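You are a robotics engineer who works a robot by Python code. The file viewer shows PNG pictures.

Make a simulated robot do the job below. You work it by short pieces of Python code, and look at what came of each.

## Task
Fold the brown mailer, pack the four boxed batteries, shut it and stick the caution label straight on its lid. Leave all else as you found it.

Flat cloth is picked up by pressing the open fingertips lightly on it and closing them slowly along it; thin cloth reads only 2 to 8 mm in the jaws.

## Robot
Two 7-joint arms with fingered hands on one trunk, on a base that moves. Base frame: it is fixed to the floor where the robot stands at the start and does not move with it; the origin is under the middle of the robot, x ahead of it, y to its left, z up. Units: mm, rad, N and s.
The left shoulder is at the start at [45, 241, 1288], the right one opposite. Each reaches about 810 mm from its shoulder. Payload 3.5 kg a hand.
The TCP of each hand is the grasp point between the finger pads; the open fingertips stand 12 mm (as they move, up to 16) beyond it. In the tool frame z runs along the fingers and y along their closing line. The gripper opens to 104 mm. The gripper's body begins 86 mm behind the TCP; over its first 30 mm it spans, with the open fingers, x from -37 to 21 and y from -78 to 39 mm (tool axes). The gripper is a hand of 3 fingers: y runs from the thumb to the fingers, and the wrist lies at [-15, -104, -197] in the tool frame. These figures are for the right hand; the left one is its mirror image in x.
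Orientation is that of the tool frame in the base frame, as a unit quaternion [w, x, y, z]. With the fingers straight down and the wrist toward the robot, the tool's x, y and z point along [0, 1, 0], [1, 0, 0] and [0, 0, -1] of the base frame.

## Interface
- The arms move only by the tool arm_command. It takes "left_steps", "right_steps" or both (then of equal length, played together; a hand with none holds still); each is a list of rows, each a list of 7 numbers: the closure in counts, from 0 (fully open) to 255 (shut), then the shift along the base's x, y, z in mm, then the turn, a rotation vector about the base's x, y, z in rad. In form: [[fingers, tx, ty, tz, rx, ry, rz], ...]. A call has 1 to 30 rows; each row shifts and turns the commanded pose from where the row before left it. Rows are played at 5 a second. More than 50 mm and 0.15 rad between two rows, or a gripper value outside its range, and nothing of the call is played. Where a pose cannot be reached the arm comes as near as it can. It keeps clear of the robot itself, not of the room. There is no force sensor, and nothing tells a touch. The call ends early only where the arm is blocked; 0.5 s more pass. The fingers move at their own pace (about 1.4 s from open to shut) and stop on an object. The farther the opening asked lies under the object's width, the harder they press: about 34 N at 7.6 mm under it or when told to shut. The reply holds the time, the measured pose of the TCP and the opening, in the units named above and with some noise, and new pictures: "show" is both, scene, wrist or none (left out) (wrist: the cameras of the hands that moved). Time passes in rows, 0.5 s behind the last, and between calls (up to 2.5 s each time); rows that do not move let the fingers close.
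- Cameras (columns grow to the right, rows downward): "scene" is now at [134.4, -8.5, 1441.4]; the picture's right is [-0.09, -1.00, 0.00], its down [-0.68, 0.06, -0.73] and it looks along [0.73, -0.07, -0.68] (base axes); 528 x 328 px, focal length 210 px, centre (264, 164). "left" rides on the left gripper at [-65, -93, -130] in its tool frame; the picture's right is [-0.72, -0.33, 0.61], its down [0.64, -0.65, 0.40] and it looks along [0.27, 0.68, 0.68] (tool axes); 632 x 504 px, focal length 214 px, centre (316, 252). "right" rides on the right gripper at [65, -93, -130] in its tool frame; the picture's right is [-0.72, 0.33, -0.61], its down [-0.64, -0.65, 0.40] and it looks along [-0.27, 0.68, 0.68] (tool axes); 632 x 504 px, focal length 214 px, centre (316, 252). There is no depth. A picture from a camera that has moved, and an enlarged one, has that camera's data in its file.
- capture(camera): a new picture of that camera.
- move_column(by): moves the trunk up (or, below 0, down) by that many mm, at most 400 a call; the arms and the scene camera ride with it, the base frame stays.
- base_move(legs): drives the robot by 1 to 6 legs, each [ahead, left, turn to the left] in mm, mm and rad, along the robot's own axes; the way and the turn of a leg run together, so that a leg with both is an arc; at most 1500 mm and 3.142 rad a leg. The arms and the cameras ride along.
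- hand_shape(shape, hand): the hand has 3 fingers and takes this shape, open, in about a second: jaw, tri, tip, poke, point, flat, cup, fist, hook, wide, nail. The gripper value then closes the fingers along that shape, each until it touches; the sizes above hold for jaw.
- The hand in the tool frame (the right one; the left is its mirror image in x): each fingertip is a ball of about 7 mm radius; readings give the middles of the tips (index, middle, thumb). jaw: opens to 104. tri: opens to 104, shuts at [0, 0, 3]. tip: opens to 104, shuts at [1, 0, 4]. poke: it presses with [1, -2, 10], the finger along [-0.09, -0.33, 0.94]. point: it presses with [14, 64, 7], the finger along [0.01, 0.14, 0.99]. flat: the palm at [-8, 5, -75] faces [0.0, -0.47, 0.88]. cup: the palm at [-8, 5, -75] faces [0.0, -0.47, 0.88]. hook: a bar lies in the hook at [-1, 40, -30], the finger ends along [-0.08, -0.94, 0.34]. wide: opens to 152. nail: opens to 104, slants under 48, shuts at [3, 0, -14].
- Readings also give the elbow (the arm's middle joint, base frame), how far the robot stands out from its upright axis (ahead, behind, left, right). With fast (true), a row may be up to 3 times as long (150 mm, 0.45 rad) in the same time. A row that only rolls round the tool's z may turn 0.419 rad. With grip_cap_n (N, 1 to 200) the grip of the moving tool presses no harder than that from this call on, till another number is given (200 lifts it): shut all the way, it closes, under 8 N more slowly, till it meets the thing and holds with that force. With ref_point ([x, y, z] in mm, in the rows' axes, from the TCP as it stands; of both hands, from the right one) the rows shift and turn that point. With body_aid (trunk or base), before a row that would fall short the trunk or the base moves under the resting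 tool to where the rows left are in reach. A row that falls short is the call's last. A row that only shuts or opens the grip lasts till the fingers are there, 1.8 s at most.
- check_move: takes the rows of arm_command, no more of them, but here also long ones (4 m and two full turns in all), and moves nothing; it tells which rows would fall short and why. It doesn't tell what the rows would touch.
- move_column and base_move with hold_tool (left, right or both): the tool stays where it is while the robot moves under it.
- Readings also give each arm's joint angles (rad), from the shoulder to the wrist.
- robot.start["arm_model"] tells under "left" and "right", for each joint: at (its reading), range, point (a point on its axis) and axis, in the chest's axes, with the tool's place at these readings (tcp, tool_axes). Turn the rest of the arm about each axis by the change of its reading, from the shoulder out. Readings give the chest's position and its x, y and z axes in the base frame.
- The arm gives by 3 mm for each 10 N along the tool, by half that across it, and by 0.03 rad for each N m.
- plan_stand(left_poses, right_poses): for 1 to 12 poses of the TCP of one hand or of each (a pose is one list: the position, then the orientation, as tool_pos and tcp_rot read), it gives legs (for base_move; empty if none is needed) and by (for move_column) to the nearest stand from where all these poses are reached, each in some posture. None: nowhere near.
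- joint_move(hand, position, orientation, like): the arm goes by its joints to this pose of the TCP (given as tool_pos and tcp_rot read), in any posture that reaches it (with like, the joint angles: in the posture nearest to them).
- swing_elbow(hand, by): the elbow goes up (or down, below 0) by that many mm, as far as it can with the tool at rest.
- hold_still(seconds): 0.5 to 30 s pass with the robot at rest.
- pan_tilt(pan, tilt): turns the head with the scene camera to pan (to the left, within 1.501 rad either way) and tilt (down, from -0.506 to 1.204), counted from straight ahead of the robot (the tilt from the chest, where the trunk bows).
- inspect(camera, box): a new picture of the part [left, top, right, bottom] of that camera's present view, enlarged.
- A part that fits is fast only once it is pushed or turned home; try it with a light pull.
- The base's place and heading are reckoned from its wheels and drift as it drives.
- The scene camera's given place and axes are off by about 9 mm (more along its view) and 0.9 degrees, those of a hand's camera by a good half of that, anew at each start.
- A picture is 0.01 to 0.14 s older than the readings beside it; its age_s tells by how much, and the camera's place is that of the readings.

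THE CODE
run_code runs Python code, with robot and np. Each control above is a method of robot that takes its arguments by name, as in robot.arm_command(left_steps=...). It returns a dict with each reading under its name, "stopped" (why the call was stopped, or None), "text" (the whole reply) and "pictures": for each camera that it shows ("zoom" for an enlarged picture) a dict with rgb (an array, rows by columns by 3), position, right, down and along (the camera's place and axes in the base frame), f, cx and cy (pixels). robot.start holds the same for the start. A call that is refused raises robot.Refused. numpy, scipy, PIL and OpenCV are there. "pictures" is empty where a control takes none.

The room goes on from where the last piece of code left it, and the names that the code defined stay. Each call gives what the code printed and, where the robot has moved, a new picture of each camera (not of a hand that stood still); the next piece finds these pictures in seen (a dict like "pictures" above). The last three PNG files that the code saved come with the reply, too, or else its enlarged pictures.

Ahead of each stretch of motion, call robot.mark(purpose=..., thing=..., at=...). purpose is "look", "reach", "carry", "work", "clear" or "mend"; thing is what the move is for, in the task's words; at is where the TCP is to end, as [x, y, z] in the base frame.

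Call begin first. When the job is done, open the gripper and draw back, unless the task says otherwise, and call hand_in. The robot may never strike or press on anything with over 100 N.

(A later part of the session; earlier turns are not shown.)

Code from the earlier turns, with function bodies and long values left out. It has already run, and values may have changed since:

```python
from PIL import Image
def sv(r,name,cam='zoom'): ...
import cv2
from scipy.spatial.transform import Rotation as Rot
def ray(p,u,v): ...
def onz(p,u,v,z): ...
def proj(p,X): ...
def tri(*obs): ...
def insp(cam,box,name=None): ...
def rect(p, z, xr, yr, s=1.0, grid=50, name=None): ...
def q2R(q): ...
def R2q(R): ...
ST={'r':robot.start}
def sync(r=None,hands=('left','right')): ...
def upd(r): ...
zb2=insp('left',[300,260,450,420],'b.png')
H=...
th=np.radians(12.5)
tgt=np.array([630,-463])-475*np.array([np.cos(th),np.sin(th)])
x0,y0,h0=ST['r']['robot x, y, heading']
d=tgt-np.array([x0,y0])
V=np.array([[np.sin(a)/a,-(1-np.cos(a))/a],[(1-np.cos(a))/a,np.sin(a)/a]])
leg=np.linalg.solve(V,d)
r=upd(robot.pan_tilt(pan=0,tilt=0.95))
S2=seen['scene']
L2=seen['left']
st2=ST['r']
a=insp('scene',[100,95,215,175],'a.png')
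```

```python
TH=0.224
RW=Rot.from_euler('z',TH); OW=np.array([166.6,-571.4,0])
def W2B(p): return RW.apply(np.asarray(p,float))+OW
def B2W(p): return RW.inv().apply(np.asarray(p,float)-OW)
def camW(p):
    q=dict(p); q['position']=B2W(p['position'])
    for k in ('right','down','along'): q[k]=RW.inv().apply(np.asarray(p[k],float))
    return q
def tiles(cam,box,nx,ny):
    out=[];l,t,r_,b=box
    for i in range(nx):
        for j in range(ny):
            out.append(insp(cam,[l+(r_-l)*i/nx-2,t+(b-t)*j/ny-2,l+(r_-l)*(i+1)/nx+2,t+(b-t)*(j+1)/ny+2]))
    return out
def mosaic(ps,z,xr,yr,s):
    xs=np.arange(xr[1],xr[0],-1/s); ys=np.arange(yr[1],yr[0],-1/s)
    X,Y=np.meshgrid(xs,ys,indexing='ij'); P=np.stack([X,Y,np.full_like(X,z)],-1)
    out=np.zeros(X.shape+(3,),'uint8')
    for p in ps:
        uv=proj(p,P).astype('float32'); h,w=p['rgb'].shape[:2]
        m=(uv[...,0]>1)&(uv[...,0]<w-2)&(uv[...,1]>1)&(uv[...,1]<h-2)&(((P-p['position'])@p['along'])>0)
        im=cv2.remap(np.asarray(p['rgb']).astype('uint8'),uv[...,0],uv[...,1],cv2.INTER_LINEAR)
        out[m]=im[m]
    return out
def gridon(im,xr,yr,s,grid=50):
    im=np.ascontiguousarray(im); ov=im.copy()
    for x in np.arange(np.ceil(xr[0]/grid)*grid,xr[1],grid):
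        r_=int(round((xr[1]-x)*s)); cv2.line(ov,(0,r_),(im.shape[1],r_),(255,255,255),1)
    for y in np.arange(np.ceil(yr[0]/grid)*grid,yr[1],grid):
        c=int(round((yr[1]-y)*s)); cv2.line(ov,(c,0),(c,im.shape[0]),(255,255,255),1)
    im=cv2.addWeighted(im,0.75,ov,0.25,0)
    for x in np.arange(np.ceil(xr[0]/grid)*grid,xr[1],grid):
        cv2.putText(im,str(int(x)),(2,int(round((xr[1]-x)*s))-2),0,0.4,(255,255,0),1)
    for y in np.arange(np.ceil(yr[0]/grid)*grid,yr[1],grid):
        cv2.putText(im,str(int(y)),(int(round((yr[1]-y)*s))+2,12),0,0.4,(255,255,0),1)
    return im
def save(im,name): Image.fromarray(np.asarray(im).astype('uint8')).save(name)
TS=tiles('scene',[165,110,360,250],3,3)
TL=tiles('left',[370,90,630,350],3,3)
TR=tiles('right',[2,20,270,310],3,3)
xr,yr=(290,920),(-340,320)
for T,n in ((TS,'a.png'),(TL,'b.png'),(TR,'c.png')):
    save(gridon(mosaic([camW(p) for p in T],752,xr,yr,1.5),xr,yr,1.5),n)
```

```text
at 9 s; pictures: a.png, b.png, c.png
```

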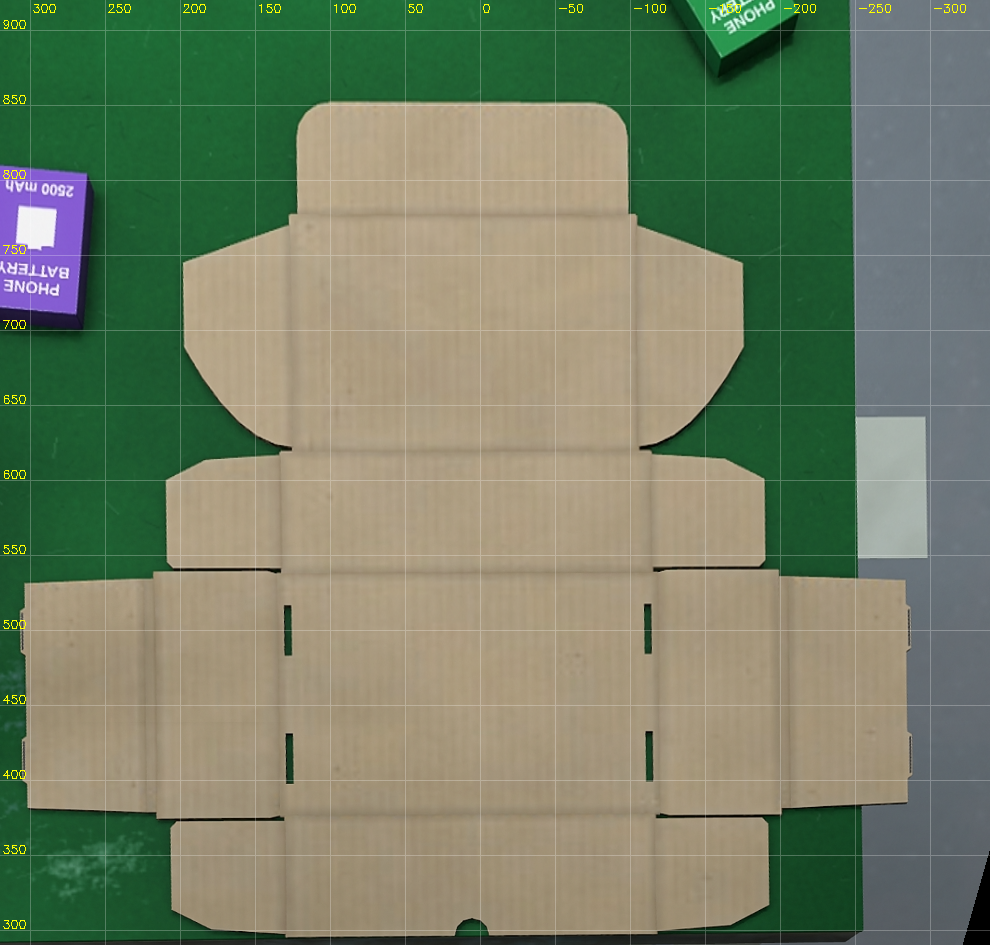

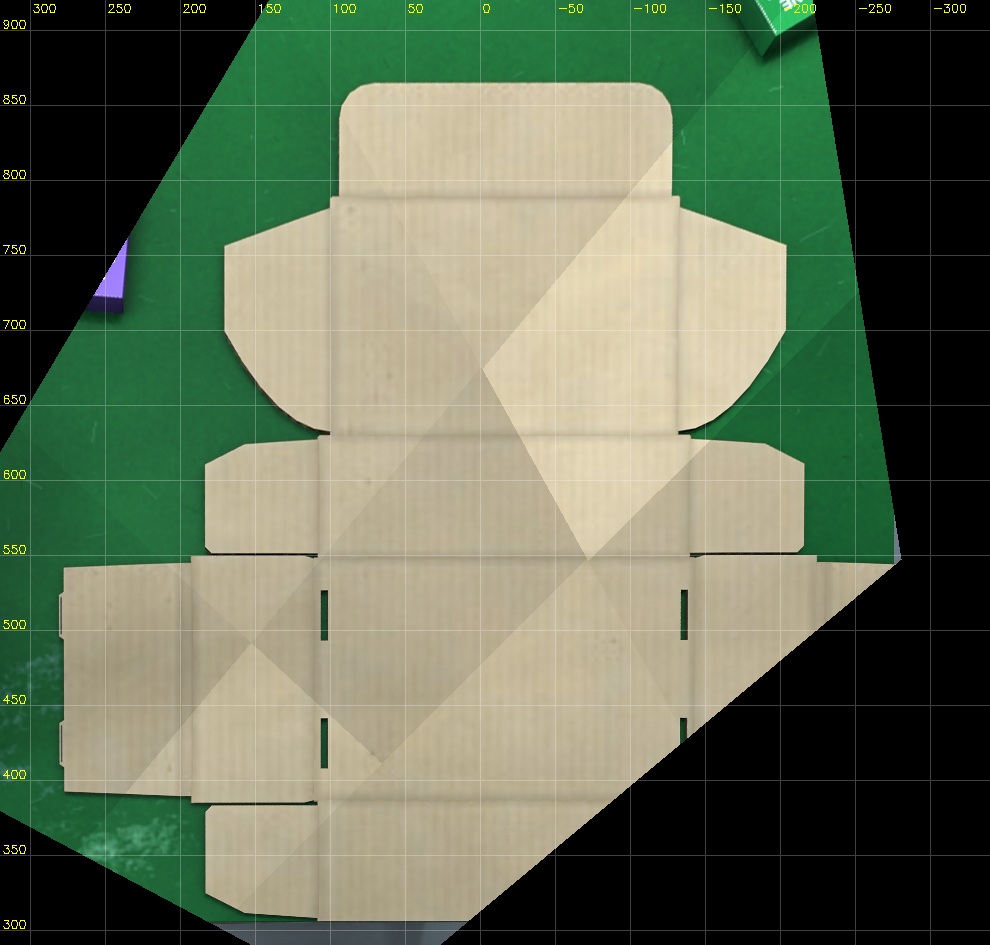

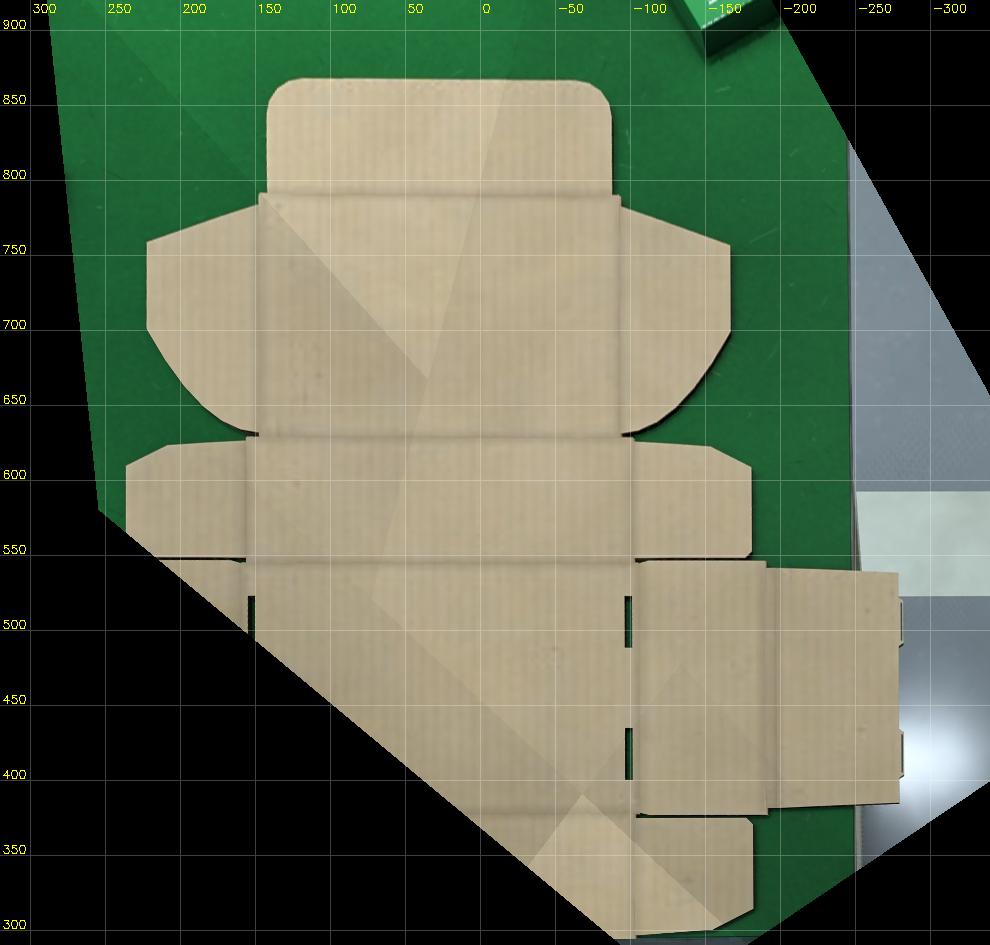

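```python
F={'lidL':((289,214),(331,197),(259,193)),'lidR':((637,214),(680,196),(620,195)),'dL':((183,263),(224,246),(147,242)),'dR':((743,263),(787,245),(730,245)),
'sLB':((288,630.5),(324.5,615),None),'sRB':((648,628.5),(684,615),(628,621.5)),'sLF':((289.5,758.5),(324.5,743),None),'sRF':((649.5,756),None,(628.5,754)),
'wLB':((24,583),(64,568),None),'wLF':((28,807),(64,792),None),'wRB':((906,580),None,(898,573)),'wRF':((908,802),None,(899,803)),
'eLB':((166,480),(205,464),(126,466)),'eRB':((765,478),(805,463),(752,467)),'eLF':((171,910),(205,893),None),'eRF':((769,905),None,(753,909)),
'tL':((305,110),(347,91),(275,86)),'tR':((620,110),(664,91),(604,87))}
def px2w(c,r): return np.array([xr[1]-r/1.5,yr[1]-c/1.5,752.])
def patch(T,c,h,s=5):
    im=mosaic([camW(p) for p in T],752,(c[0]-h,c[0]+h),(c[1]-h,c[1]+h),s).astype('float32')
    f=im[...,0]/(im[...,1]+8)
    g=im[...,0]-im[...,2]
    return cv2.GaussianBlur(np.clip((g-5)/25,0,1).astype('float32'),(0,0),2)
OBS=[]
for k,v in F.items():
    c0=px2w(*v[0]); t=patch(TS,c0,18); OBS.append((k,'scene',c0))
    for T,cam,q in ((TL,'left',v[1]),(TR,'right',v[2])):
        if q is None: continue
        c=px2w(*q); b=patch(T,c,22)
        m=cv2.matchTemplate(b,t,cv2.TM_CCOEFF_NORMED); _,mx,_,loc=cv2.minMaxLoc(m)
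        c2=c-np.array([(loc[1]-20)/5,(loc[0]-20)/5,0])
        print(k,cam,round(mx,3),c2-c)
        OBS.append((k,cam,c2 if np.abs(c2-c).max()<2.1 else c))
def tipsB(r,h):
    return np.array(r[h+'_tool_pos'])+q2R(r[h+'_tcp_rot']).apply(np.array(r[h+'_fingertips']))
def drawtips(p,r,hands,name,rad=7):
    im=np.ascontiguousarray(np.asarray(p['rgb']).astype('uint8'))
    for h in hands:
        for X in tipsB(r,h):
            uv=proj(p,X); d=(X-p['position'])@p['along']
            cv2.circle(im,(int(round(uv[0])),int(round(uv[1]))),int(rad*p['f']/d),(255,0,0),1); cv2.circle(im,(int(round(uv[0])),int(round(uv[1]))),1,(255,0,0),1)
    save(im,name)
a=insp('right',[230,220,400,420]); drawtips(a,st2,['right'],'a.png')
b=insp('left',[230,220,400,420]); drawtips(b,st2,['left'],'b.png')
c=insp('scene',[385,140,515,225]); drawtips(c,st2,['right'],'c.png')
```

```text
lidL left 0.999 [0.2 0.4 0. ]
lidL right 0.999 [0.2 0.2 0. ]
lidR left 0.998 [ 0.  -0.4  0. ]
lidR right 0.999 [ 0.  -0.8  0. ]
dL left 1.0 [-0.2 -0.2  0. ]
dL right 1.0 [-0.4  0.4  0. ]
dR left 0.999 [0.2 0.4 0. ]
dR right 1.0 [-0.2 -0.4  0. ]
sLB left 0.995 [-0.2  0.2  0. ]
sRB left 0.983 [0.4 0.  0. ]
sRB right 0.992 [ 0.  -0.6  0. ]
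sLF left 0.991 [-0.2  0.4  0. ]
sRF right 0.991 [ 0.2 -0.4  0. ]
wLB left 0.999 [0.6 0.6 0. ]
wLF left 0.999 [ 1.  -0.6  0. ]
wRB right 0.999 [ 0.4 -0.4  0. ]
wRF right 1.0 [ 0.6 -0.2  0. ]
eLB left 1.0 [-0.4  0.2  0. ]
eLB right 1.0 [0.  0.2 0. ]
eRB left 0.999 [0.2 0.2 0. ]
eRB right 1.0 [ 0.4 -0.2  0. ]
eLF left 1.0 [-0.4  0.   0. ]
eRF right 1.0 [ 0.2 -0.4  0. ]
tL left 0.999 [-0.2 -0.6  0. ]
tL right 0.999 [-0.2 -0.2  0. ]
tR left 1.0 [ 0.8 -0.6  0. ]
tR right 0.999 [-0.6  0.2  0. ]
at 9 s; pictures: a.png, b.png, c.png
```

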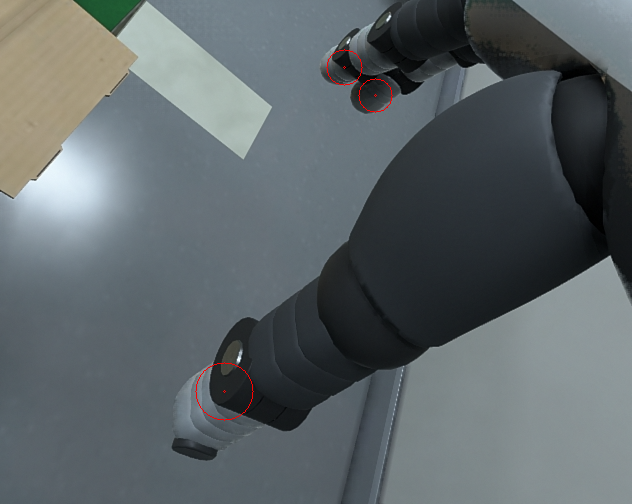

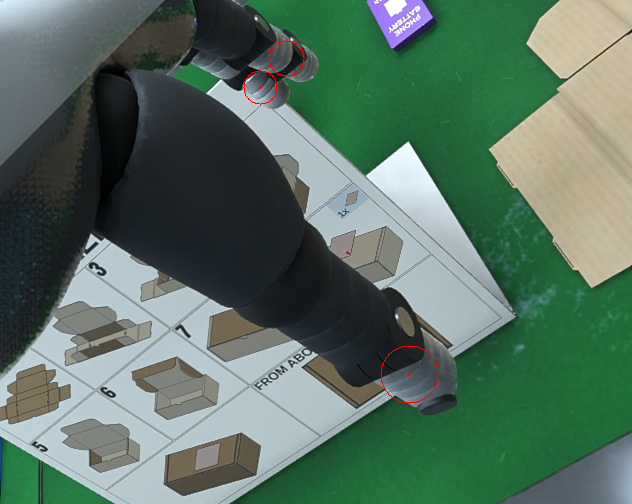

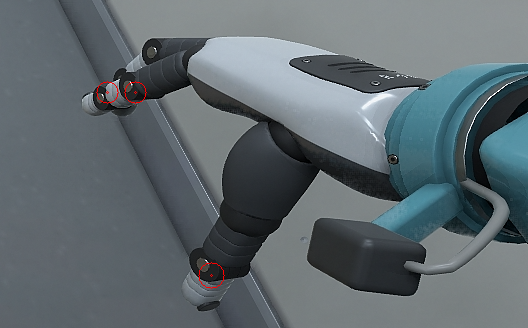

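```python
from scipy.optimize import least_squares
CAL={k:np.zeros(6) for k in ('scene','left','right')}
def corr(p,x):
    M=np.stack([p['right'],p['down'],p['along']],1).astype(float)
    U,_,Vt=np.linalg.svd(M); M=U@Vt
    q=dict(p); q['position']=np.asarray(p['position'],float)+M@x[:3]
    M2=M@Rot.from_rotvec(x[3:]).as_matrix()
    q['right'],q['down'],q['along']=M2.T
    return q
base={'scene':camW(TS[4]),'left':camW(TL[4]),'right':camW(TR[4])}
names=list(F)
obs=[(names.index(k),cam,proj(base[cam],c)) for k,cam,c in OBS]
sig={'scene':np.array([4,4,8,.009,.009,.009]),'left':np.array([2.2,2.2,4.5,.005,.005,.005]),'right':np.array([2.2,2.2,4.5,.005,.005,.005])}
def res(x):
    cs={c:corr(base[c],x[6*i:6*i+6]) for i,c in enumerate(CAL)}
    z=x[18]; P=x[19:].reshape(-1,2); out=[]
    for i,cam,uv in obs:
        X=np.array([*P[i],z]); d=(X-cs[cam]['position'])@cs[cam]['along']
        out+=list((proj(cs[cam],X)-uv)*d/cs[cam]['f']/0.4)
    for i,c in enumerate(CAL): out+=list(x[6*i:6*i+6]/sig[c])
    return np.array(out)
x0=np.r_[np.zeros(18),770,np.array([px2w(*F[k][0])[:2] for k in names]).ravel()]
sol=least_squares(res,x0,x_scale='jac'); x=sol.x
cov=np.linalg.inv(sol.jac.T@sol.jac); sd=np.sqrt(np.diag(cov))
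print('rms',np.sqrt(np.mean(sol.fun[:-18]**2)),'z',x[18],sd[18])
for i,c in enumerate(CAL): CAL[c]=x[6*i:6*i+6].copy(); print(c,CAL[c],sd[6*i:6*i+6])
for k,p,s_ in zip(names,x[19:].reshape(-1,2),sd[19:].reshape(-1,2)): print(k,p,s_)
def C(p,cam): return corr(camW(p),CAL[cam])
ZB=x[18]
save(gridon(mosaic([C(p,'scene') for p in TS],ZB,xr,yr,1.5),xr,yr,1.5),'a.png')
```

```text
rms 0.22699339599227228 z 780.8161859044217 4.597873796350124
scene [ 0.871 -3.759  8.77   0.     0.016 -0.002] [2.108 1.995 2.788 0.003 0.003 0.003]
left [-0.498  0.53  -8.495 -0.008  0.004  0.   ] [2.004 1.828 3.08  0.003 0.003 0.002]
right [-0.972  0.413  5.14  -0.001  0.011 -0.004] [1.912 1.966 3.283 0.002 0.002 0.002]
lidL [752.118 105.575] [5.61  2.465]
lidR [ 753.074 -114.858] [5.604 2.261]
dL [720.631 172.709] [5.383 2.704]
dR [ 722.593 -181.891] [5.378 2.402]
sLB [488.917 108.477] [3.634 2.032]
sRB [ 490.242 -119.452] [3.656 1.823]
sLF [408.067 108.233] [3.156 1.945]
sRF [ 409.171 -119.682] [3.161 1.749]
wLB [518.807 273.916] [3.906 2.996]
wLF [377.734 272.497] [3.079 2.835]
wRB [ 521.092 -284.581] [3.925 2.607]
wRF [ 379.625 -284.659] [3.077 2.482]
eLB [583.74  184.539] [4.336 2.53 ]
eRB [ 585.993 -194.89 ] [4.343 2.218]
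eLF [312.603 183.393] [2.743 2.247]
eRF [ 314.323 -195.28 ] [2.726 1.976]
tL [817.643  95.246] [6.172 2.567]
tR [ 819.17  -104.356] [6.168 2.385]
at 9 s; pictures: a.png
```

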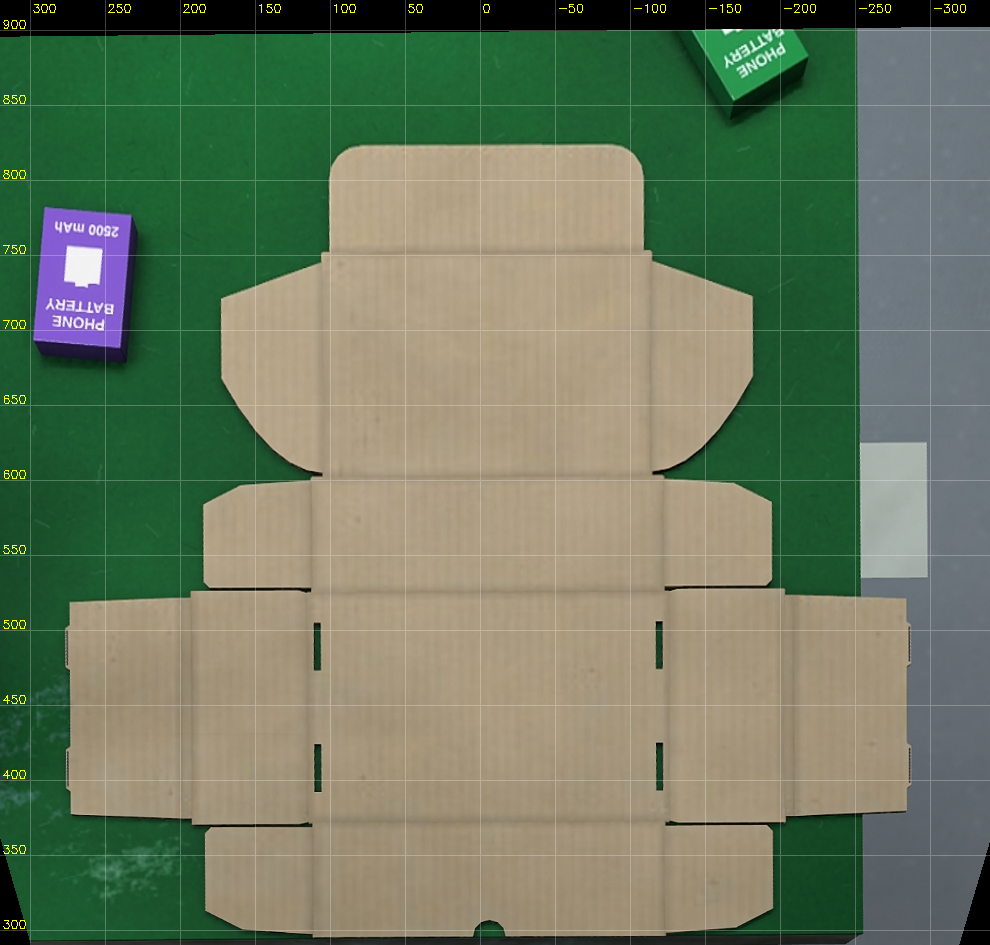

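```python
AM=robot.start['arm_model']
def fk(h,q):
    m=AM[h]; R=np.eye(3); t=np.zeros(3); pts=[];axs=[]
    for i in range(7):
        p=np.array(m['point'][i]); a=np.array(m['axis'][i]); a=a/np.linalg.norm(a)
        pts.append(R@p+t); axs.append(R@a)
        Ri=Rot.from_rotvec(a*(q[i]-m['at'][i])).as_matrix()
        t=t+R@(p-Ri@p); R=R@Ri
    return R@np.array(m['tcp'])+t, R@np.array(m['tool_axes']).T, np.array(pts), np.array(axs)
def chestW(r=None):
    r=r or ST['r']
    return B2W(r['chest position']), RW.inv().as_matrix()@np.array(r['chest axes']).T
def ik(h,p,R,q0,ch=None,w=0.5):
    c,A=ch or chestW(); pc=A.T@(np.asarray(p,float)-c); Rc=A.T@R.as_matrix()
    lo,hi=np.array(AM[h]['range']).T
    def f(q):
        t,M,_,_=fk(h,q)
        return np.r_[t-pc,200*Rot.from_matrix(M@Rc.T).as_rotvec(),w*(q-q0)]
    s=least_squares(f,np.clip(q0,lo+1e-3,hi-1e-3),bounds=(lo,hi))
    _,_,pts,_=fk(h,s.x)
    return s.x,float(np.linalg.norm(s.fun[:6])),pts@A.T+c
R0=Rot.from_matrix(np.array([[0,1,0],[1,0,0],[0,0,-1.]]).T)
def ori(yaw=0,pitch=0,roll=0):
    # yaw: direction of tool y from +u (deg, ccw); pitch: fingers swing toward tool y; roll: about the horizontal y direction
    return Rot.from_euler('z',yaw,degrees=True)*Rot.from_euler('x',roll,degrees=True)*Rot.from_euler('y',-pitch,degrees=True)*R0
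def poseW(h,r=None):
    r=r or ST['r']; return B2W(r[h+'_tool_pos']), RW.inv()*q2R(r[h+'_tcp_rot'])
def tipsW(h,r=None):
    p,R=poseW(h,r); return p+R.apply(np.array((r or ST['r'])[h+'_fingertips']))
def ypr(R):
    M=R*R0.inv(); a=M.as_euler('ZXY',degrees=True); return np.array([a[0],-a[2],a[1]])
c,A=chestW(); 
for h in ('left','right'):
    t,M,pts,_=fk(h,np.array(ST['r'][h+'_joint angles'])); print(h,A@t+c,poseW(h)[0],ypr(poseW(h)[1]),B2W(ST['r'][h+'_elbow']),A@pts[3]+c)
qL=np.array(ST['r']['left_joint angles']); qR=np.array(ST['r']['right_joint angles'])
for dz in (0,-80,-160):
    ch=(c+[0,0,dz],A); print('dz',dz)
    for h,p,o in [('left',(449,40,792),(-70,0)),('left',(425,-60,792),(-70,0)),('left',(425,-60,792),(-90,0)),('left',(425,290,790),(-90,0)),('left',(425,10,830),(-90,0)),
                  ('right',(190,-140,750),(0,0)),('right',(215,-170,750),(45,0)),('right',(300,-140,830),(0,0)),('right',(670,-370,750),(90,0)),('right',(640,-350,750),(60,0)),('right',(425,-460,750),(90,0)),('right',(425,-220,820),(90,0)),('right',(425,-220,940),(90,0))]:
        q,e,pts=ik(h,p,ori(*o),qL if h=='left' else qR,ch); print(h,p,o,round(e,1),q.round(2),pts[3].round(0))
```

```text
left [ 373.736  276.188 1115.004] [ 373.232  278.245 1114.8  ] [-0.011 -0.411 -0.035] [ 129.476  526.903 1246.1  ] [ 130.125  524.892 1246.333]
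right [ 346.357 -346.192 1031.232] [ 345.827 -345.347 1029.5  ] [ 0.079  0.071 -0.09 ] [  22.469 -481.213 1105.9  ] [  22.117 -484.915 1106.76 ]
dz 0
left (449, 40, 792) (-70, 0) 0.0 [ 0.77  0.39 -1.2   1.3   1.14 -0.75 -0.55] [ 235.  328. 1073.]
left (425, -60, 792) (-70, 0) 0.0 [ 0.83  0.18 -1.36  1.22  0.96 -0.71 -0.26] [ 253.  264. 1072.]
left (425, -60, 792) (-90, 0) 0.0 [ 0.79  0.07 -1.15  1.02  1.21 -0.92 -0.95] [ 250.  234. 1068.]
left (425, 290, 790) (-90, 0) 0.0 [ 0.57  0.68 -0.67  1.11  1.54 -1.25 -1.62] [ 178.  415. 1083.]
left (425, 10, 830) (-90, 0) 0.0 [ 0.79  0.32 -1.12  1.33  1.26 -1.01 -0.88] [ 245.  310. 1075.]
right (190, -140, 750) (0, 0) 0.0 [-0.67  0.19 -0.45  2.03 -0.61 -0.77  0.74] [-140. -286. 1049.]
right (215, -170, 750) (45, 0) 0.0 [-0.41  0.64 -0.5   2.02  0.35 -0.63 -0.16] [ -52. -413. 1055.]
right (300, -140, 830) (0, 0) 0.0 [-0.27  0.29 -0.54  2.2  -0.32 -1.23  0.65] [ -32. -316. 1003.]
right (670, -370, 750) (90, 0) 127.9 [ 1.07  0.36 -1.19  0.2   1.95 -0.89 -2.1 ] [ 293. -326. 1140.]
right (640, -350, 750) (60, 0) 76.4 [ 0.97  0.32 -0.56  0.2   1.46 -0.79 -1.71] [ 285. -324. 1127.]
right (425, -460, 750) (90, 0) 21.8 [ 0.82  0.55 -0.05  0.2   1.01 -1.41 -2.35] [ 237. -400. 1118.]
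right (425, -220, 820) (90, 0) 0.0 [ 0.42  0.41 -0.27  1.35  1.1  -1.5  -1.43] [ 162. -355. 1034.]
right (425, -220, 940) (90, 0) 0.0 [ 0.5   0.5  -0.24  1.66  1.22 -1.72 -1.13] [ 178. -381. 1055.]
dz -80
left (449, 40, 792) (-70, 0) 0.0 [ 0.86  0.49 -1.19  1.56  1.11 -0.91 -0.35] [ 248.  356. 1020.]
left (425, -60, 792) (-70, 0) 0.0 [ 0.92  0.26 -1.32  1.49  0.93 -0.9  -0.09] [ 271.  288. 1016.]
left (425, -60, 792) (-90, 0) 0.0 [ 0.89  0.18 -1.18  1.32  1.2  -1.04 -0.69] [ 270.  266. 1011.]
left (425, 290, 790) (-90, 0) 0.0 [ 0.59  0.83 -0.66  1.4   1.59 -1.32 -1.4 ] [ 169.  449. 1031.]
left (425, 10, 830) (-90, 0) 0.0 [ 0.89  0.39 -1.1   1.55  1.28 -1.13 -0.68] [ 262.  330. 1021.]
right (190, -140, 750) (0, 0) 0.0 [-0.66  0.32 -0.58  2.35 -0.59 -1.06  0.75] [-136. -324.  976.]
right (215, -170, 750) (45, 0) 0.0 [-0.48  0.72 -0.41  2.33  0.35 -0.85 -0.06] [ -57. -434.  995.]
right (300, -140, 830) (0, 0) 0.0 [-0.14  0.34 -0.6   2.44 -0.26 -1.56  0.64] [   3. -327.  919.]
right (670, -370, 750) (90, 0) 102.2 [ 1.18  0.39 -1.08  0.2   1.81 -1.06 -2.02] [ 306. -333. 1091.]
right (640, -350, 750) (60, 0) 47.7 [ 1.09  0.35 -0.43  0.2   1.27 -0.98 -1.62] [ 301. -334. 1080.]
right (425, -460, 750) (90, 0) 0.0 [ 0.75  0.61  0.02  0.54  1.01 -1.69 -2.14] [ 219. -417. 1034.]
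right (425, -220, 820) (90, 0) 0.0 [ 0.46  0.48 -0.25  1.58  1.18 -1.65 -1.22] [ 169. -375.  967.]
right (425, -220, 940) (90, 0) 0.0 [ 0.63  0.51 -0.2   1.77  1.31 -1.87 -0.95] [ 206. -386.  997.]
dz -160
left (449, 40, 792) (-70, 0) 0.0 [ 0.96  0.53 -1.12  1.73  1.14 -1.08 -0.22] [262. 368. 966.]
left (425, -60, 792) (-70, 0) 0.0 [ 1.03  0.29 -1.26  1.66  0.98 -1.07  0.02] [289. 298. 964.]
left (425, -60, 792) (-90, 0) 0.0 [ 1.    0.22 -1.14  1.5   1.23 -1.17 -0.53] [290. 279. 959.]
left (425, 290, 790) (-90, 0) 0.0 [ 0.66  0.92 -0.6   1.57  1.65 -1.43 -1.23] [170. 468. 978.]
left (425, 10, 830) (-90, 0) 0.0 [ 1.    0.41 -1.04  1.69  1.33 -1.27 -0.54] [280. 337. 970.]
right (190, -140, 750) (0, 0) 25.6 [ 0.49  0.65 -1.78  2.51 -0.4  -1.95  1.61] [ 140. -404.  891.]
right (215, -170, 750) (45, 0) 19.8 [ 0.13  1.21 -1.02  2.51  0.27 -0.81  0.6 ] [  65. -517. 1000.]
right (300, -140, 830) (0, 0) 25.3 [ 0.63  0.59 -1.1   2.51  0.23 -2.    1.25] [ 194. -388.  910.]
right (670, -370, 750) (90, 0) 83.8 [ 1.31  0.41 -1.16  0.2   1.85 -1.22 -1.95] [ 317. -340. 1046.]
right (640, -350, 750) (60, 0) 27.1 [ 1.22  0.36 -0.26  0.2   1.05 -1.18 -1.54] [ 314. -341. 1037.]
right (425, -460, 750) (90, 0) 33.0 [-1.15  2.11  0.35  1.29  2.86 -0.91 -2.15] [ 204. -497. 1158.]
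right (425, -220, 820) (90, 0) 0.0 [ 0.56  0.51 -0.22  1.72  1.26 -1.79 -1.04] [ 191. -384.  905.]
right (425, -220, 940) (90, 0) 0.0 [ 0.81  0.51 -0.18  1.8   1.42 -2.01 -0.78] [ 241. -384.  949.]
at 9 s; pictures: none, as the robot has not moved
```

```python
from scipy.interpolate import PchipInterpolator
from scipy.spatial.transform import Slerp
def syncW(hands=('left','right')):
    for h in hands:
        p,R=poseW(h); CW[h]=(p,R,CW[h][2] if h in CW else 0)
CW={}; syncW()
def dense(start,wps,n=40):
    pts=[start]+[(np.asarray(w[0],float),w[1],w[2]) for w in wps]
    k=len(pts); t=np.arange(k); tt=np.linspace(0,k-1,(k-1)*n+1)
    P=np.array([p[0] for p in pts])
    Pd=PchipInterpolator(t,P,axis=0)(tt) if k>2 else P[0]+np.outer(tt,P[1]-P[0])
    Rd=Slerp(t,Rot.concatenate([p[1] for p in pts]))(tt)
    G=np.interp(tt,t,[p[2] for p in pts])
    return Pd,Rd,G
def plan(left=None,right=None,v=38,w=0.13,ease=True,gv=40,start=None):
    st=start or CW
    D={h:dense(st[h],x,40*(len(right) if (h=='left' and right) else len(left) if (h=='right' and left) else 1)) for h,x in (('left',left),('right',right)) if x}
    cost=0
    for h,(P,R,G) in D.items():
        c=np.maximum(np.linalg.norm(np.diff(P,axis=0),axis=1)/v,(R[1:]*R[:-1].inv()).magnitude()/w)
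        c=np.maximum(c,np.abs(np.diff(G))/gv); cost=np.maximum(cost,c)
    cum=np.r_[0,np.cumsum(cost+1e-9)]; T=cum[-1]
    if ease and T>1.5:
        n=int(np.ceil(T+1.0)); sp=np.ones(n); sp[0]=sp[-1]=0.5
    else:
        n=max(1,int(np.ceil(T))); sp=np.ones(n)
    s=np.cumsum(sp)/sp.sum()*T
    out={}
    for h,(P,R,G) in D.items():
        f=np.clip(np.interp(s,cum,np.arange(len(cum))),0,len(cum)-1)
        Ps=np.stack([np.interp(f,np.arange(len(P)),P[:,i]) for i in range(3)],1)
        Rs=Slerp(np.arange(len(P)),R)(f); Gs=np.interp(f,np.arange(len(P)),G)
        out[h]=[(Ps[i],Rs[i],Gs[i]) for i in range(n)]
    return out
def torows(seq,start):
    rows=[];p,R,_=start
    for p2,R2,g in seq:
        rows.append([int(round(g)),*map(float,RW.apply(p2-p)),*map(float,RW.apply((R2*R.inv()).as_rotvec()))]); p,R=p2,R2
    return rows
def chk(pl,quiet=False):
    kw={}
    for h,s in pl.items():
        if len(s)>30:
            idx=np.unique(np.linspace(0,len(s)-1,30).round().astype(int)); s=[s[i] for i in idx]
        kw[h+'_steps']=torows(s,CW[h])
    t=robot.check_move(**kw)['text']
    ok='fall short' not in t
    if not quiet or not ok: print('check:',t)
    return ok
def stat(hands=('left','right')):
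    r=ST['r']
    for h in hands:
        p,R=poseW(h); e=p-CW[h][0]
        print(h,'p',p.round(1),'ypr',ypr(R).round(1),'err',e.round(1),'rot err',np.degrees((R*CW[h][1].inv()).as_rotvec()).round(1),'open',r[h+'_opening'],'tips',r[h+'_fingertips'],'q',np.round(r[h+'_joint angles'],2),'elbow',B2W(r[h+'_elbow']).round(0))
def run(pl,force=False,hold=0,**kw):
    if not force and not chk(pl,True):
        print('NOT RUN'); return None
    if hold: pl={h:s+[s[-1]]*hold for h,s in pl.items()}
    n=len(next(iter(pl.values())))
    for a in range(0,n,30):
        args={h+'_steps':torows(s[a:a+30],CW[h]) for h,s in pl.items()}
        r=upd(robot.arm_command(**args,**kw))
        for h,s in pl.items(): CW[h]=s[a:a+30][-1]
        if r.get('stopped'):
            print(r['text']); break
    stat(tuple(pl))
    return r
def mark(purpose,thing,pW): robot.mark(purpose=purpose,thing=thing,at=[float(a) for a in W2B(pW).round(0)])
def G(opening): return float(np.clip(255*(1-opening/104),0,255))
pl=plan(right=[((400,-200,950),ori(45),0),((459,-50,860),ori(90),0),((459,-50,790),ori(90),0),((429,-50,790),ori(90),0)]); print(len(pl['right'])); chk(pl)
for yaw in (0,-20,-35):
    R=ori(yaw,35); tip=np.array([275,62,757.]); p=tip-R.apply([0,-37,3])
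    pl=plan(left=[((330,170,950),ori(yaw/2,15),G(70)),(p+[-20,0,50],R,G(60)),(p,R,G(60))]); print(yaw,p); chk(pl)
    print(ik('left',p,R,qL))
```

```text
16
check: every row is in reach
right fingertips at the last pose, as now bent (base frame): [[577.0, -468.0, 788.0], [594.0, -464.0, 787.0], [609.0, -581.0, 789.0]]
0 [303.588  62.    780.68 ]
check: left hand would fall short: row 1, 2, 3, 4, 5, 6, 7, 8, 9, 10, 11 (row 1: joint 4 at its end (1 is at the shoulder); short by 15.0 mm and 0.017 rad; another posture of the arm reaches the last pose; with body_aid the robot looks for a place from which the rows are in reach)
left fingertips at the last pose, as now bent (base frame): [[498.0, -439.0, 811.0], [496.0, -422.0, 811.0], [403.0, -454.0, 744.0]]
(array([ 0.441,  0.371, -1.86 ,  1.625, -0.942, -1.603,  1.993]), 0.00591782896231152, array([[  41.668,  171.114, 1287.988],
       [  41.67 ,  238.112, 1287.988],
       [  72.124,  270.967, 1209.394],
       [ 139.25 ,  321.902, 1013.645],
       [ 134.7  ,  249.64 ,  954.221],
       [ 104.909,   77.136,  882.344],
       [ 157.224,   77.165,  865.351]]))
-20 [301.864  52.222 780.68 ]
check: left hand would fall short: row 1, 2, 3, 4, 5, 6, 7, 8, 9, 10, 11 (row 1: joint 4 at its end (1 is at the shoulder); short by 15.0 mm and 0.017 rad; another posture of the arm reaches the last pose; with body_aid the robot looks for a place from which the rows are in reach)
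left fingertips at the last pose, as now bent (base frame): [[498.0, -465.0, 811.0], [501.0, -449.0, 811.0], [403.0, -447.0, 744.0]]
(array([ 0.468,  0.539, -1.848,  1.701, -1.107, -1.229,  1.972]), 0.007191727635973121, array([[  41.668,  171.114, 1287.988],
       [  41.67 ,  238.112, 1287.988],
       [  71.689,  284.597, 1216.422],
       [ 140.053,  369.312, 1033.207],
       [ 140.044,  301.913,  968.161],
       [ 120.348,  134.404,  882.346],
       [ 169.517,  116.539,  865.352]]))
-35 [298.418  45.603 780.68 ]
check: left hand would fall short: row 1, 2, 3, 4, 5, 6, 7, 8, 9, 10, 11 (row 1: joint 4 at its end (1 is at the shoulder); short by 16.0 mm and 0.035 rad; another posture of the arm reaches the last pose; with body_aid the robot looks for a place from which the rows are in reach)
left fingertips at the last pose, as now bent (base frame): [[491.0, -485.0, 811.0], [499.0, -470.0, 811.0], [404.0, -443.0, 744.0]]
(array([ 0.541,  0.631, -1.875,  1.713, -1.234, -0.957,  2.039]), 0.009278732678284978, array([[  41.668,  171.114, 1287.988],
       [  41.67 ,  238.112, 1287.988],
       [  74.712,  291.53 , 1222.884],
       [ 151.575,  394.009, 1052.567],
       [ 156.326,  332.157,  982.385],
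       [ 144.36 ,  171.968,  882.347],
       [ 187.229,  141.986,  865.354]]))
at 9 s; pictures: scene
```

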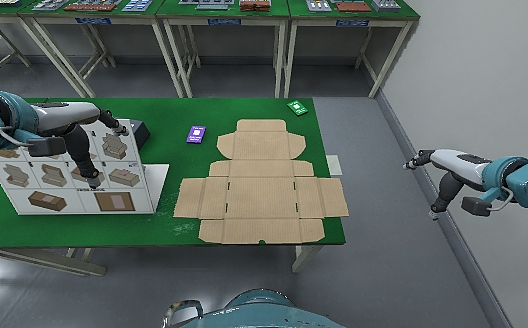

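```python
Sc=C(S2,'scene')
print('board bottom right',onz(Sc,154,213,779),'foot far',onz(Sc,169,165,779), 'top',tri((Sc,130,119),(C(L2,'left'),296,250)))
R=ori(-20,35); tip=np.array([255,62,830.]); pL=tip-R.apply([0,-37,3])
pl=plan(left=[((405,190,1040),ori(-8,4),G(90)),((370,110,940),ori(-15,20),G(70)),(pL,R,G(60))],
        right=[((385,-260,985),ori(30),0),((435,-130,915),ori(65),0),((459,-50,865),ori(90),0)])
print(len(pl['left'])); ok=chk(pl)
```

```text
board bottom right [391.457 337.706 779.   ] foot far [578.647 337.83  779.   ] top (array([ 518.825,  323.378, 1046.1  ]), [9.7, 9.7])
14
check: every row is in reach
left fingertips at the last pose, as now bent (base frame): [[478.0, -470.0, 884.0], [482.0, -453.0, 884.0], [383.0, -452.0, 817.0]]
right fingertips at the last pose, as now bent (base frame): [[607.0, -462.0, 863.0], [623.0, -457.0, 862.0], [639.0, -575.0, 864.0]]
at 9 s; pictures: scene
```

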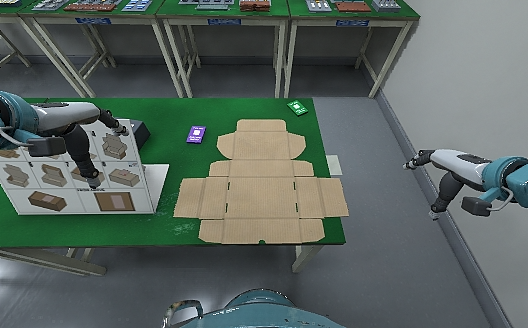

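```python
mark('reach','brown mailer',(459,-50,865))
r=run(pl); print(r['chest position'],r['robot x, y, heading'])
```

```text
left p [282.4  54.4 853.3] ypr [-20.1  34.6   0.2] err [ 0.6  2.2 -0.4] rot err [ 0.3  0.3 -0.1] open 61.2 tips [[-6.0, 37.3, 4.5], [11.4, 36.9, 3.7], [0.1, -36.6, 3.0]] q [ 0.19  0.66 -1.5   2.04 -1.14 -1.1   1.62] elbow [  75.  404. 1036.]
right p [459.7 -48.  867.6] ypr [89.7 -0.1  0.1] err [0.7 2.  2.6] rot err [-0.1  0.1 -0.3] open 103.6 tips [[6.5, 58.1, 3.8], [-10.8, 58.3, 4.1], [-0.1, -59.1, 2.5]] q [ 0.74  0.28 -0.8   1.31  1.17 -1.26 -1.  ] elbow [ 242. -302. 1067.]
[188.3, -568.8, 1289.2] [166.7, -571.7, 0.224]
at 13 s; pictures: scene, right, left
```

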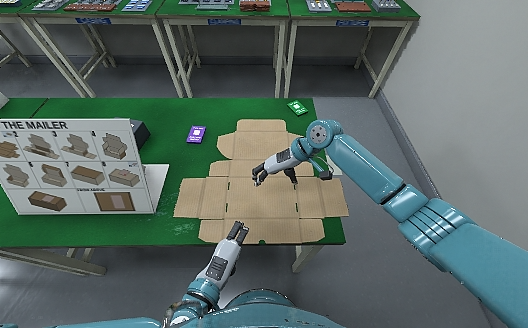

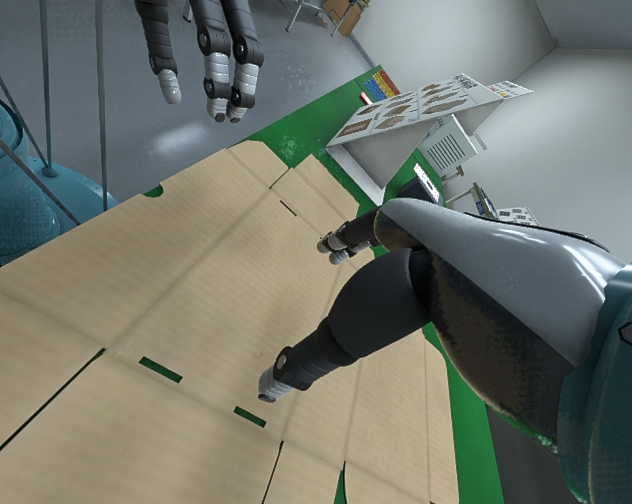

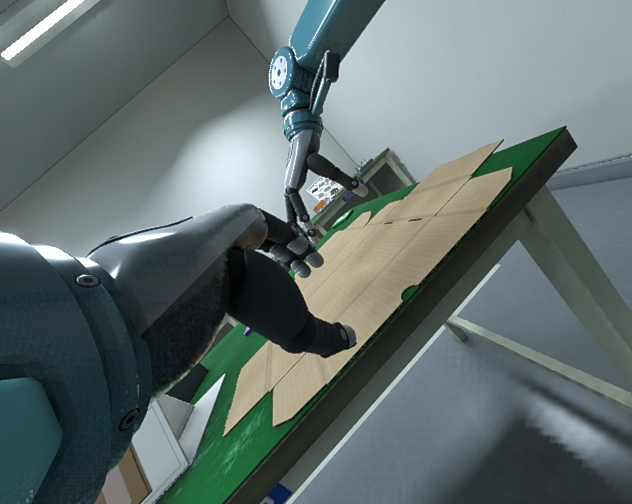

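```python
st3=ST['r']
FP={k:np.array([*p,ZB]) for k,p in zip(names,x[19:].reshape(-1,2))}
extra={'notch':(303,-6),'cutRF':(371,-123),'cutRB':(527,-123),'cutLF':(371,113),'oRF':(372,-203),'oRB':(527,-203),'oLF':(371,192)}
TSc=[C(p,'scene') for p in TS]
OB=[(k,cam,base[cam],proj(base[cam],c)) for k,cam,c in OBS]
def patch2(ps,c,h,z,s=5):
    im=mosaic(ps,z,(c[0]-h,c[0]+h),(c[1]-h,c[1]+h),s).astype('float32')
    g=(im[...,0]-0.8*im[...,1])/(im.sum(-1)+30)*30
    return cv2.GaussianBlur(np.clip(g,0,1).astype('float32'),(0,0),2),im
for k,c in extra.items():
    FP[k]=np.array([*c,ZB]); OB.append((k,'scene',base['scene'],proj(corr(base['scene'],CAL['scene']),FP[k])))
def addview(cam,keys,thr=0.9):
    p0=C(robot.capture(camera=cam)['pictures'][cam],cam); vis=[]
    for k in keys:
        uv=proj(p0,FP[k]); d=(FP[k]-p0['position'])@p0['along']
        if d<0 or not(15<uv[0]<617 and 15<uv[1]<489): continue
        l=int(np.clip(uv[0]-55,0,521)); t=int(np.clip(uv[1]-45,0,413))
        z=insp(cam,[l,t,l+110,t+90]); zc=C(z,cam)
        tp,_=patch2(TSc,FP[k],19,ZB); b,im=patch2([zc],FP[k],31,ZB)
        m=cv2.matchTemplate(b,tp,cv2.TM_CCOEFF_NORMED); _,mx,_,loc=cv2.minMaxLoc(m)
        dd=-np.array([(loc[1]-60)/5,(loc[0]-60)/5,0]); print(cam,k,round(mx,3),dd)
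        if mx>thr: OB.append((k,cam,camW(z),proj(zc,FP[k]+dd)))
addview('right',['sRB','sRF','sLF','notch','cutRF','cutRB','eLF','wLF','oLF','cutLF'])
addview('left',['sRB','sRF','notch','wRF','wRB','eRF','eLF','wLF','oRF','wLB','oLF'])
def BA():
    global ZB
    ks=[k for k in FP]
    def res(x):
        out=[]
        for k,cam,p,uv in OB:
            i=list(CAL).index(cam); c=corr(p,x[6*i:6*i+6]); X=np.array([*x[19+2*ks.index(k):21+2*ks.index(k)],x[18]])
            out+=list((proj(c,X)-uv)*((X-c['position'])@c['along'])/c['f']/0.5)
        for i,c in enumerate(CAL): out+=list(x[6*i:6*i+6]/sig[c])
        return np.array(out)
    x0=np.r_[np.concatenate([CAL[c] for c in CAL]),ZB,np.array([FP[k][:2] for k in ks]).ravel()]
    sol=least_squares(res,x0,x_scale='jac',loss='soft_l1',f_scale=3); x=sol.x
    sd=np.sqrt(np.diag(np.linalg.inv(sol.jac.T@sol.jac)))
    print('rms',np.sqrt(np.mean(sol.fun[:-18]**2)),np.abs(sol.fun[:-18]).max(),'z',x[18],sd[18])
    for i,c in enumerate(CAL): CAL[c]=x[6*i:6*i+6].copy(); print(c,CAL[c],sd[6*i:6*i+6])
    ZB=x[18]
    for k,p in zip(ks,x[19:].reshape(-1,2)): FP[k]=np.array([*p,ZB])
BA()
print({k:v[:2].round(1).tolist() for k,v in FP.items()})
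a=insp('right',[130,0,290,130]); drawtips(corr(a,CAL['right']),st3,['left'],'a.png')
a=insp('left',[250,110,400,290]); drawtips(corr(a,CAL['left']),st3,['right'],'b.png')
a=insp('right',[225,390,285,440],'c.png')
```

```text
right sRB 0.939 [ 5.6 -5.6 -0. ]
right sRF 0.886 [ 5.  -5.4 -0. ]
right sLF 0.81 [ 6.2 -4.  -0. ]
right notch 0.863 [ 5.8 -4.4 -0. ]
right cutRF 0.56 [ 5.2 -3.2 -0. ]
right cutRB 0.572 [ 6.4 -4.6 -0. ]
right eLF 0.955 [ 7.8 -2.2 -0. ]
right wLF 0.999 [ 6.8 -1.6 -0. ]
right oLF 0.987 [ 6.6 -2.8 -0. ]
right cutLF 0.775 [ 6.2 -3.6 -0. ]
left sRB 0.649 [-10.2   3.4  -0. ]
left sRF 0.654 [-7.   3.4 -0. ]
left notch 0.861 [-7.8  0.8 -0. ]
left wRF 0.217 [-8.2  6.4 -0. ]
left wRB 0.0 [12. 12. -0.]
left eRF 0.952 [-4.6  3.2 -0. ]
left eLF 0.996 [-7.6 -5.6 -0. ]
left wLF 0.975 [-12.  -9.  -0.]
left oRF 0.965 [-7.8  3.2 -0. ]
left wLB 1.0 [-12.   -8.2  -0. ]
left oLF 0.971 [-11.4  -5.6  -0. ]
rms 0.7144981991238815 2.7615189011239196 z 779.8012222182521 1.2911925075684147
scene [  0.215 -13.589   6.763  -0.006   0.011  -0.004] [1.868 1.907 1.347 0.002 0.003 0.002]
left [-8.25   0.412 -5.571 -0.009  0.005 -0.001] [1.417 0.95  0.523 0.002 0.002 0.001]
right [ 2.225 -3.865 10.036  0.003  0.005 -0.007] [1.079 0.797 1.2   0.002 0.002 0.002]
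{'lidL': [758.9, 111.5], 'lidR': [760.4, -110.5], 'dL': [727.1, 179.1], 'dR': [730.0, -178.1], 'sLB': [494.6, 113.7], 'sRB': [496.8, -116.8], 'sLF': [413.2, 113.2], 'sRF': [415.4, -117.5], 'wLB': [524.5, 280.1], 'wLF': [381.9, 279.1], 'wRB': [528.5, -282.6], 'wRF': [386.5, -283.8], 'eLB': [589.7, 190.6], 'eRB': [593.1, -191.9], 'eLF': [317.1, 188.9], 'eRF': [320.5, -194.5], 'tL': [824.6, 101.4], 'tR': [826.6, -99.5], 'notch': [307.8, -3.1], 'cutRF': [376.9, -120.9], 'cutRB': [533.8, -120.0], 'cutLF': [375.9, 117.6], 'oRF': [377.8, -202.6], 'oRB': [534.1, -200.6], 'oLF': [375.3, 197.9]}
at 13 s; pictures: a.png, b.png, c.png
```

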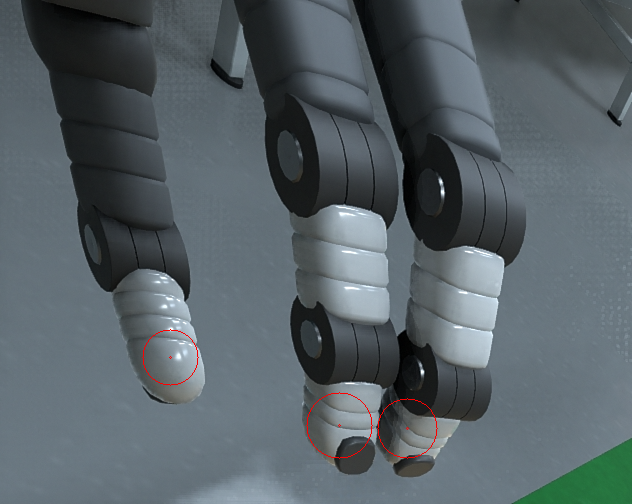

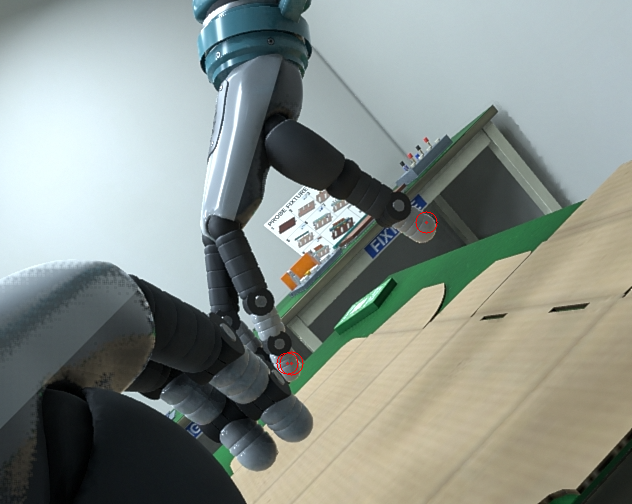

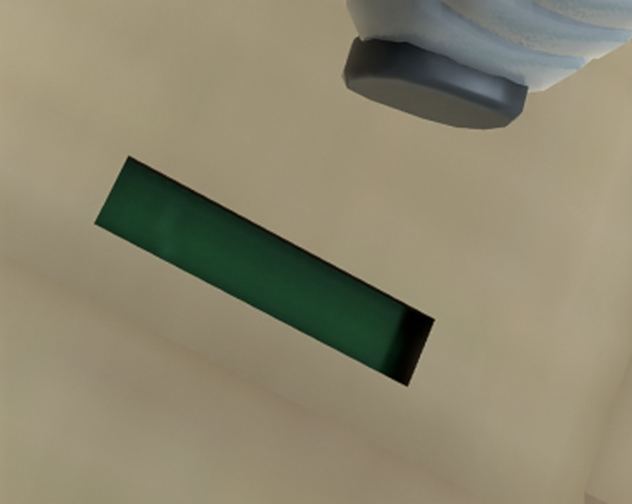

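```python
OB=OB[:len(OBS)+len(extra)]
TSc=[C(p,'scene') for p in TS]
def patch2(ps,c,h,z,s=5):
    im=mosaic(ps,z,(c[0]-h,c[0]+h),(c[1]-h,c[1]+h),s).astype('float32')
    r_=cv2.GaussianBlur(im[...,0],(0,0),1); hi=np.percentile(r_,90); lo=np.percentile(r_,1)
    return cv2.GaussianBlur(np.clip(((r_-lo)/(hi-lo+1)-0.25)/0.5,0,1).astype('float32'),(0,0),2),im
addview('right',['sRB','sRF','sLF','notch','cutRF','cutRB','eLF','wLF','oLF','cutLF'],0.85)
addview('left',['sRB','sRF','notch','wRF','eRF','eLF','wLF','oRF','wLB','oLF'],0.85)
BA()
print({k:v[:2].round(1).tolist() for k,v in FP.items()})
a=insp('scene',[215,140,320,205]); drawtips(corr(a,CAL['scene']),st3,['right'],'a.png')
a=insp('scene',[190,210,295,275]); drawtips(corr(a,CAL['scene']),st3,['left'],'b.png')
a=insp('right',[230,220,400,420]); drawtips(corr(a,CAL['right']),st3,['right'],'c.png')
```

```text
right sRB 0.877 [-0.  -0.8 -0. ]
right sRF 0.998 [-0.6 -0.6 -0. ]
right sLF 0.995 [-0.4  0.4 -0. ]
right notch 0.838 [-0.8  0.2 -0. ]
right cutRF 0.906 [-0.8  0.6 -0. ]
right cutRB 0.996 [ 0.6 -1.  -0. ]
right eLF 0.984 [-0.4  0.6 -0. ]
right wLF 1.0 [-0.6  0.4 -0. ]
right oLF 0.998 [-0.6  0.4 -0. ]
right cutLF 0.995 [-0.6 -0.2 -0. ]
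left sRB 0.997 [ 4.8 -1.8 -0. ]
left sRF 0.998 [ 4.2 -1.8 -0. ]
left notch 1.0 [ 3.  -0.2 -0. ]
left wRF 0.247 [12. 12. -0.]
left eRF 1.0 [ 4.  -3.4 -0. ]
left eLF 1.0 [ 2.4  0.2 -0. ]
left wLF 1.0 [ 2.  -0.6 -0. ]
left oRF 0.996 [ 4.2 -3.4 -0. ]
left wLB 1.0 [ 1.8 -1.  -0. ]
left oLF 0.994 [ 2.2 -0.  -0. ]
rms 0.5867337526885774 2.235447035702751 z 781.9420395551903 1.1861573923314432
scene [  1.034 -13.666   5.598  -0.005   0.011  -0.004] [1.741 1.721 1.233 0.002 0.002 0.002]
left [-8.269 -0.892 -7.582 -0.01   0.004 -0.001] [1.275 0.813 0.495 0.002 0.002 0.001]
right [ 2.931 -3.67   9.209  0.004  0.006 -0.006] [0.973 0.66  1.074 0.002 0.002 0.002]
{'lidL': [758.6, 110.8], 'lidR': [760.1, -111.0], 'dL': [726.9, 178.3], 'dR': [729.6, -178.6], 'sLB': [494.3, 112.9], 'sRB': [496.5, -117.4], 'sLF': [413.0, 112.4], 'sRF': [415.2, -118.2], 'wLB': [524.1, 279.4], 'wLF': [381.8, 278.0], 'wRB': [528.1, -282.9], 'wRF': [386.2, -284.1], 'eLB': [589.5, 189.7], 'eRB': [592.7, -192.4], 'eLF': [316.8, 188.0], 'eRF': [320.3, -195.0], 'tL': [824.3, 100.7], 'tR': [826.2, -100.1], 'notch': [307.7, -3.6], 'cutRF': [376.6, -120.9], 'cutRB': [533.8, -121.0], 'cutLF': [375.7, 116.6], 'oRF': [377.6, -202.9], 'oRB': [533.8, -201.1], 'oLF': [375.1, 196.8]}
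at 13 s; pictures: a.png, b.png, c.png
```

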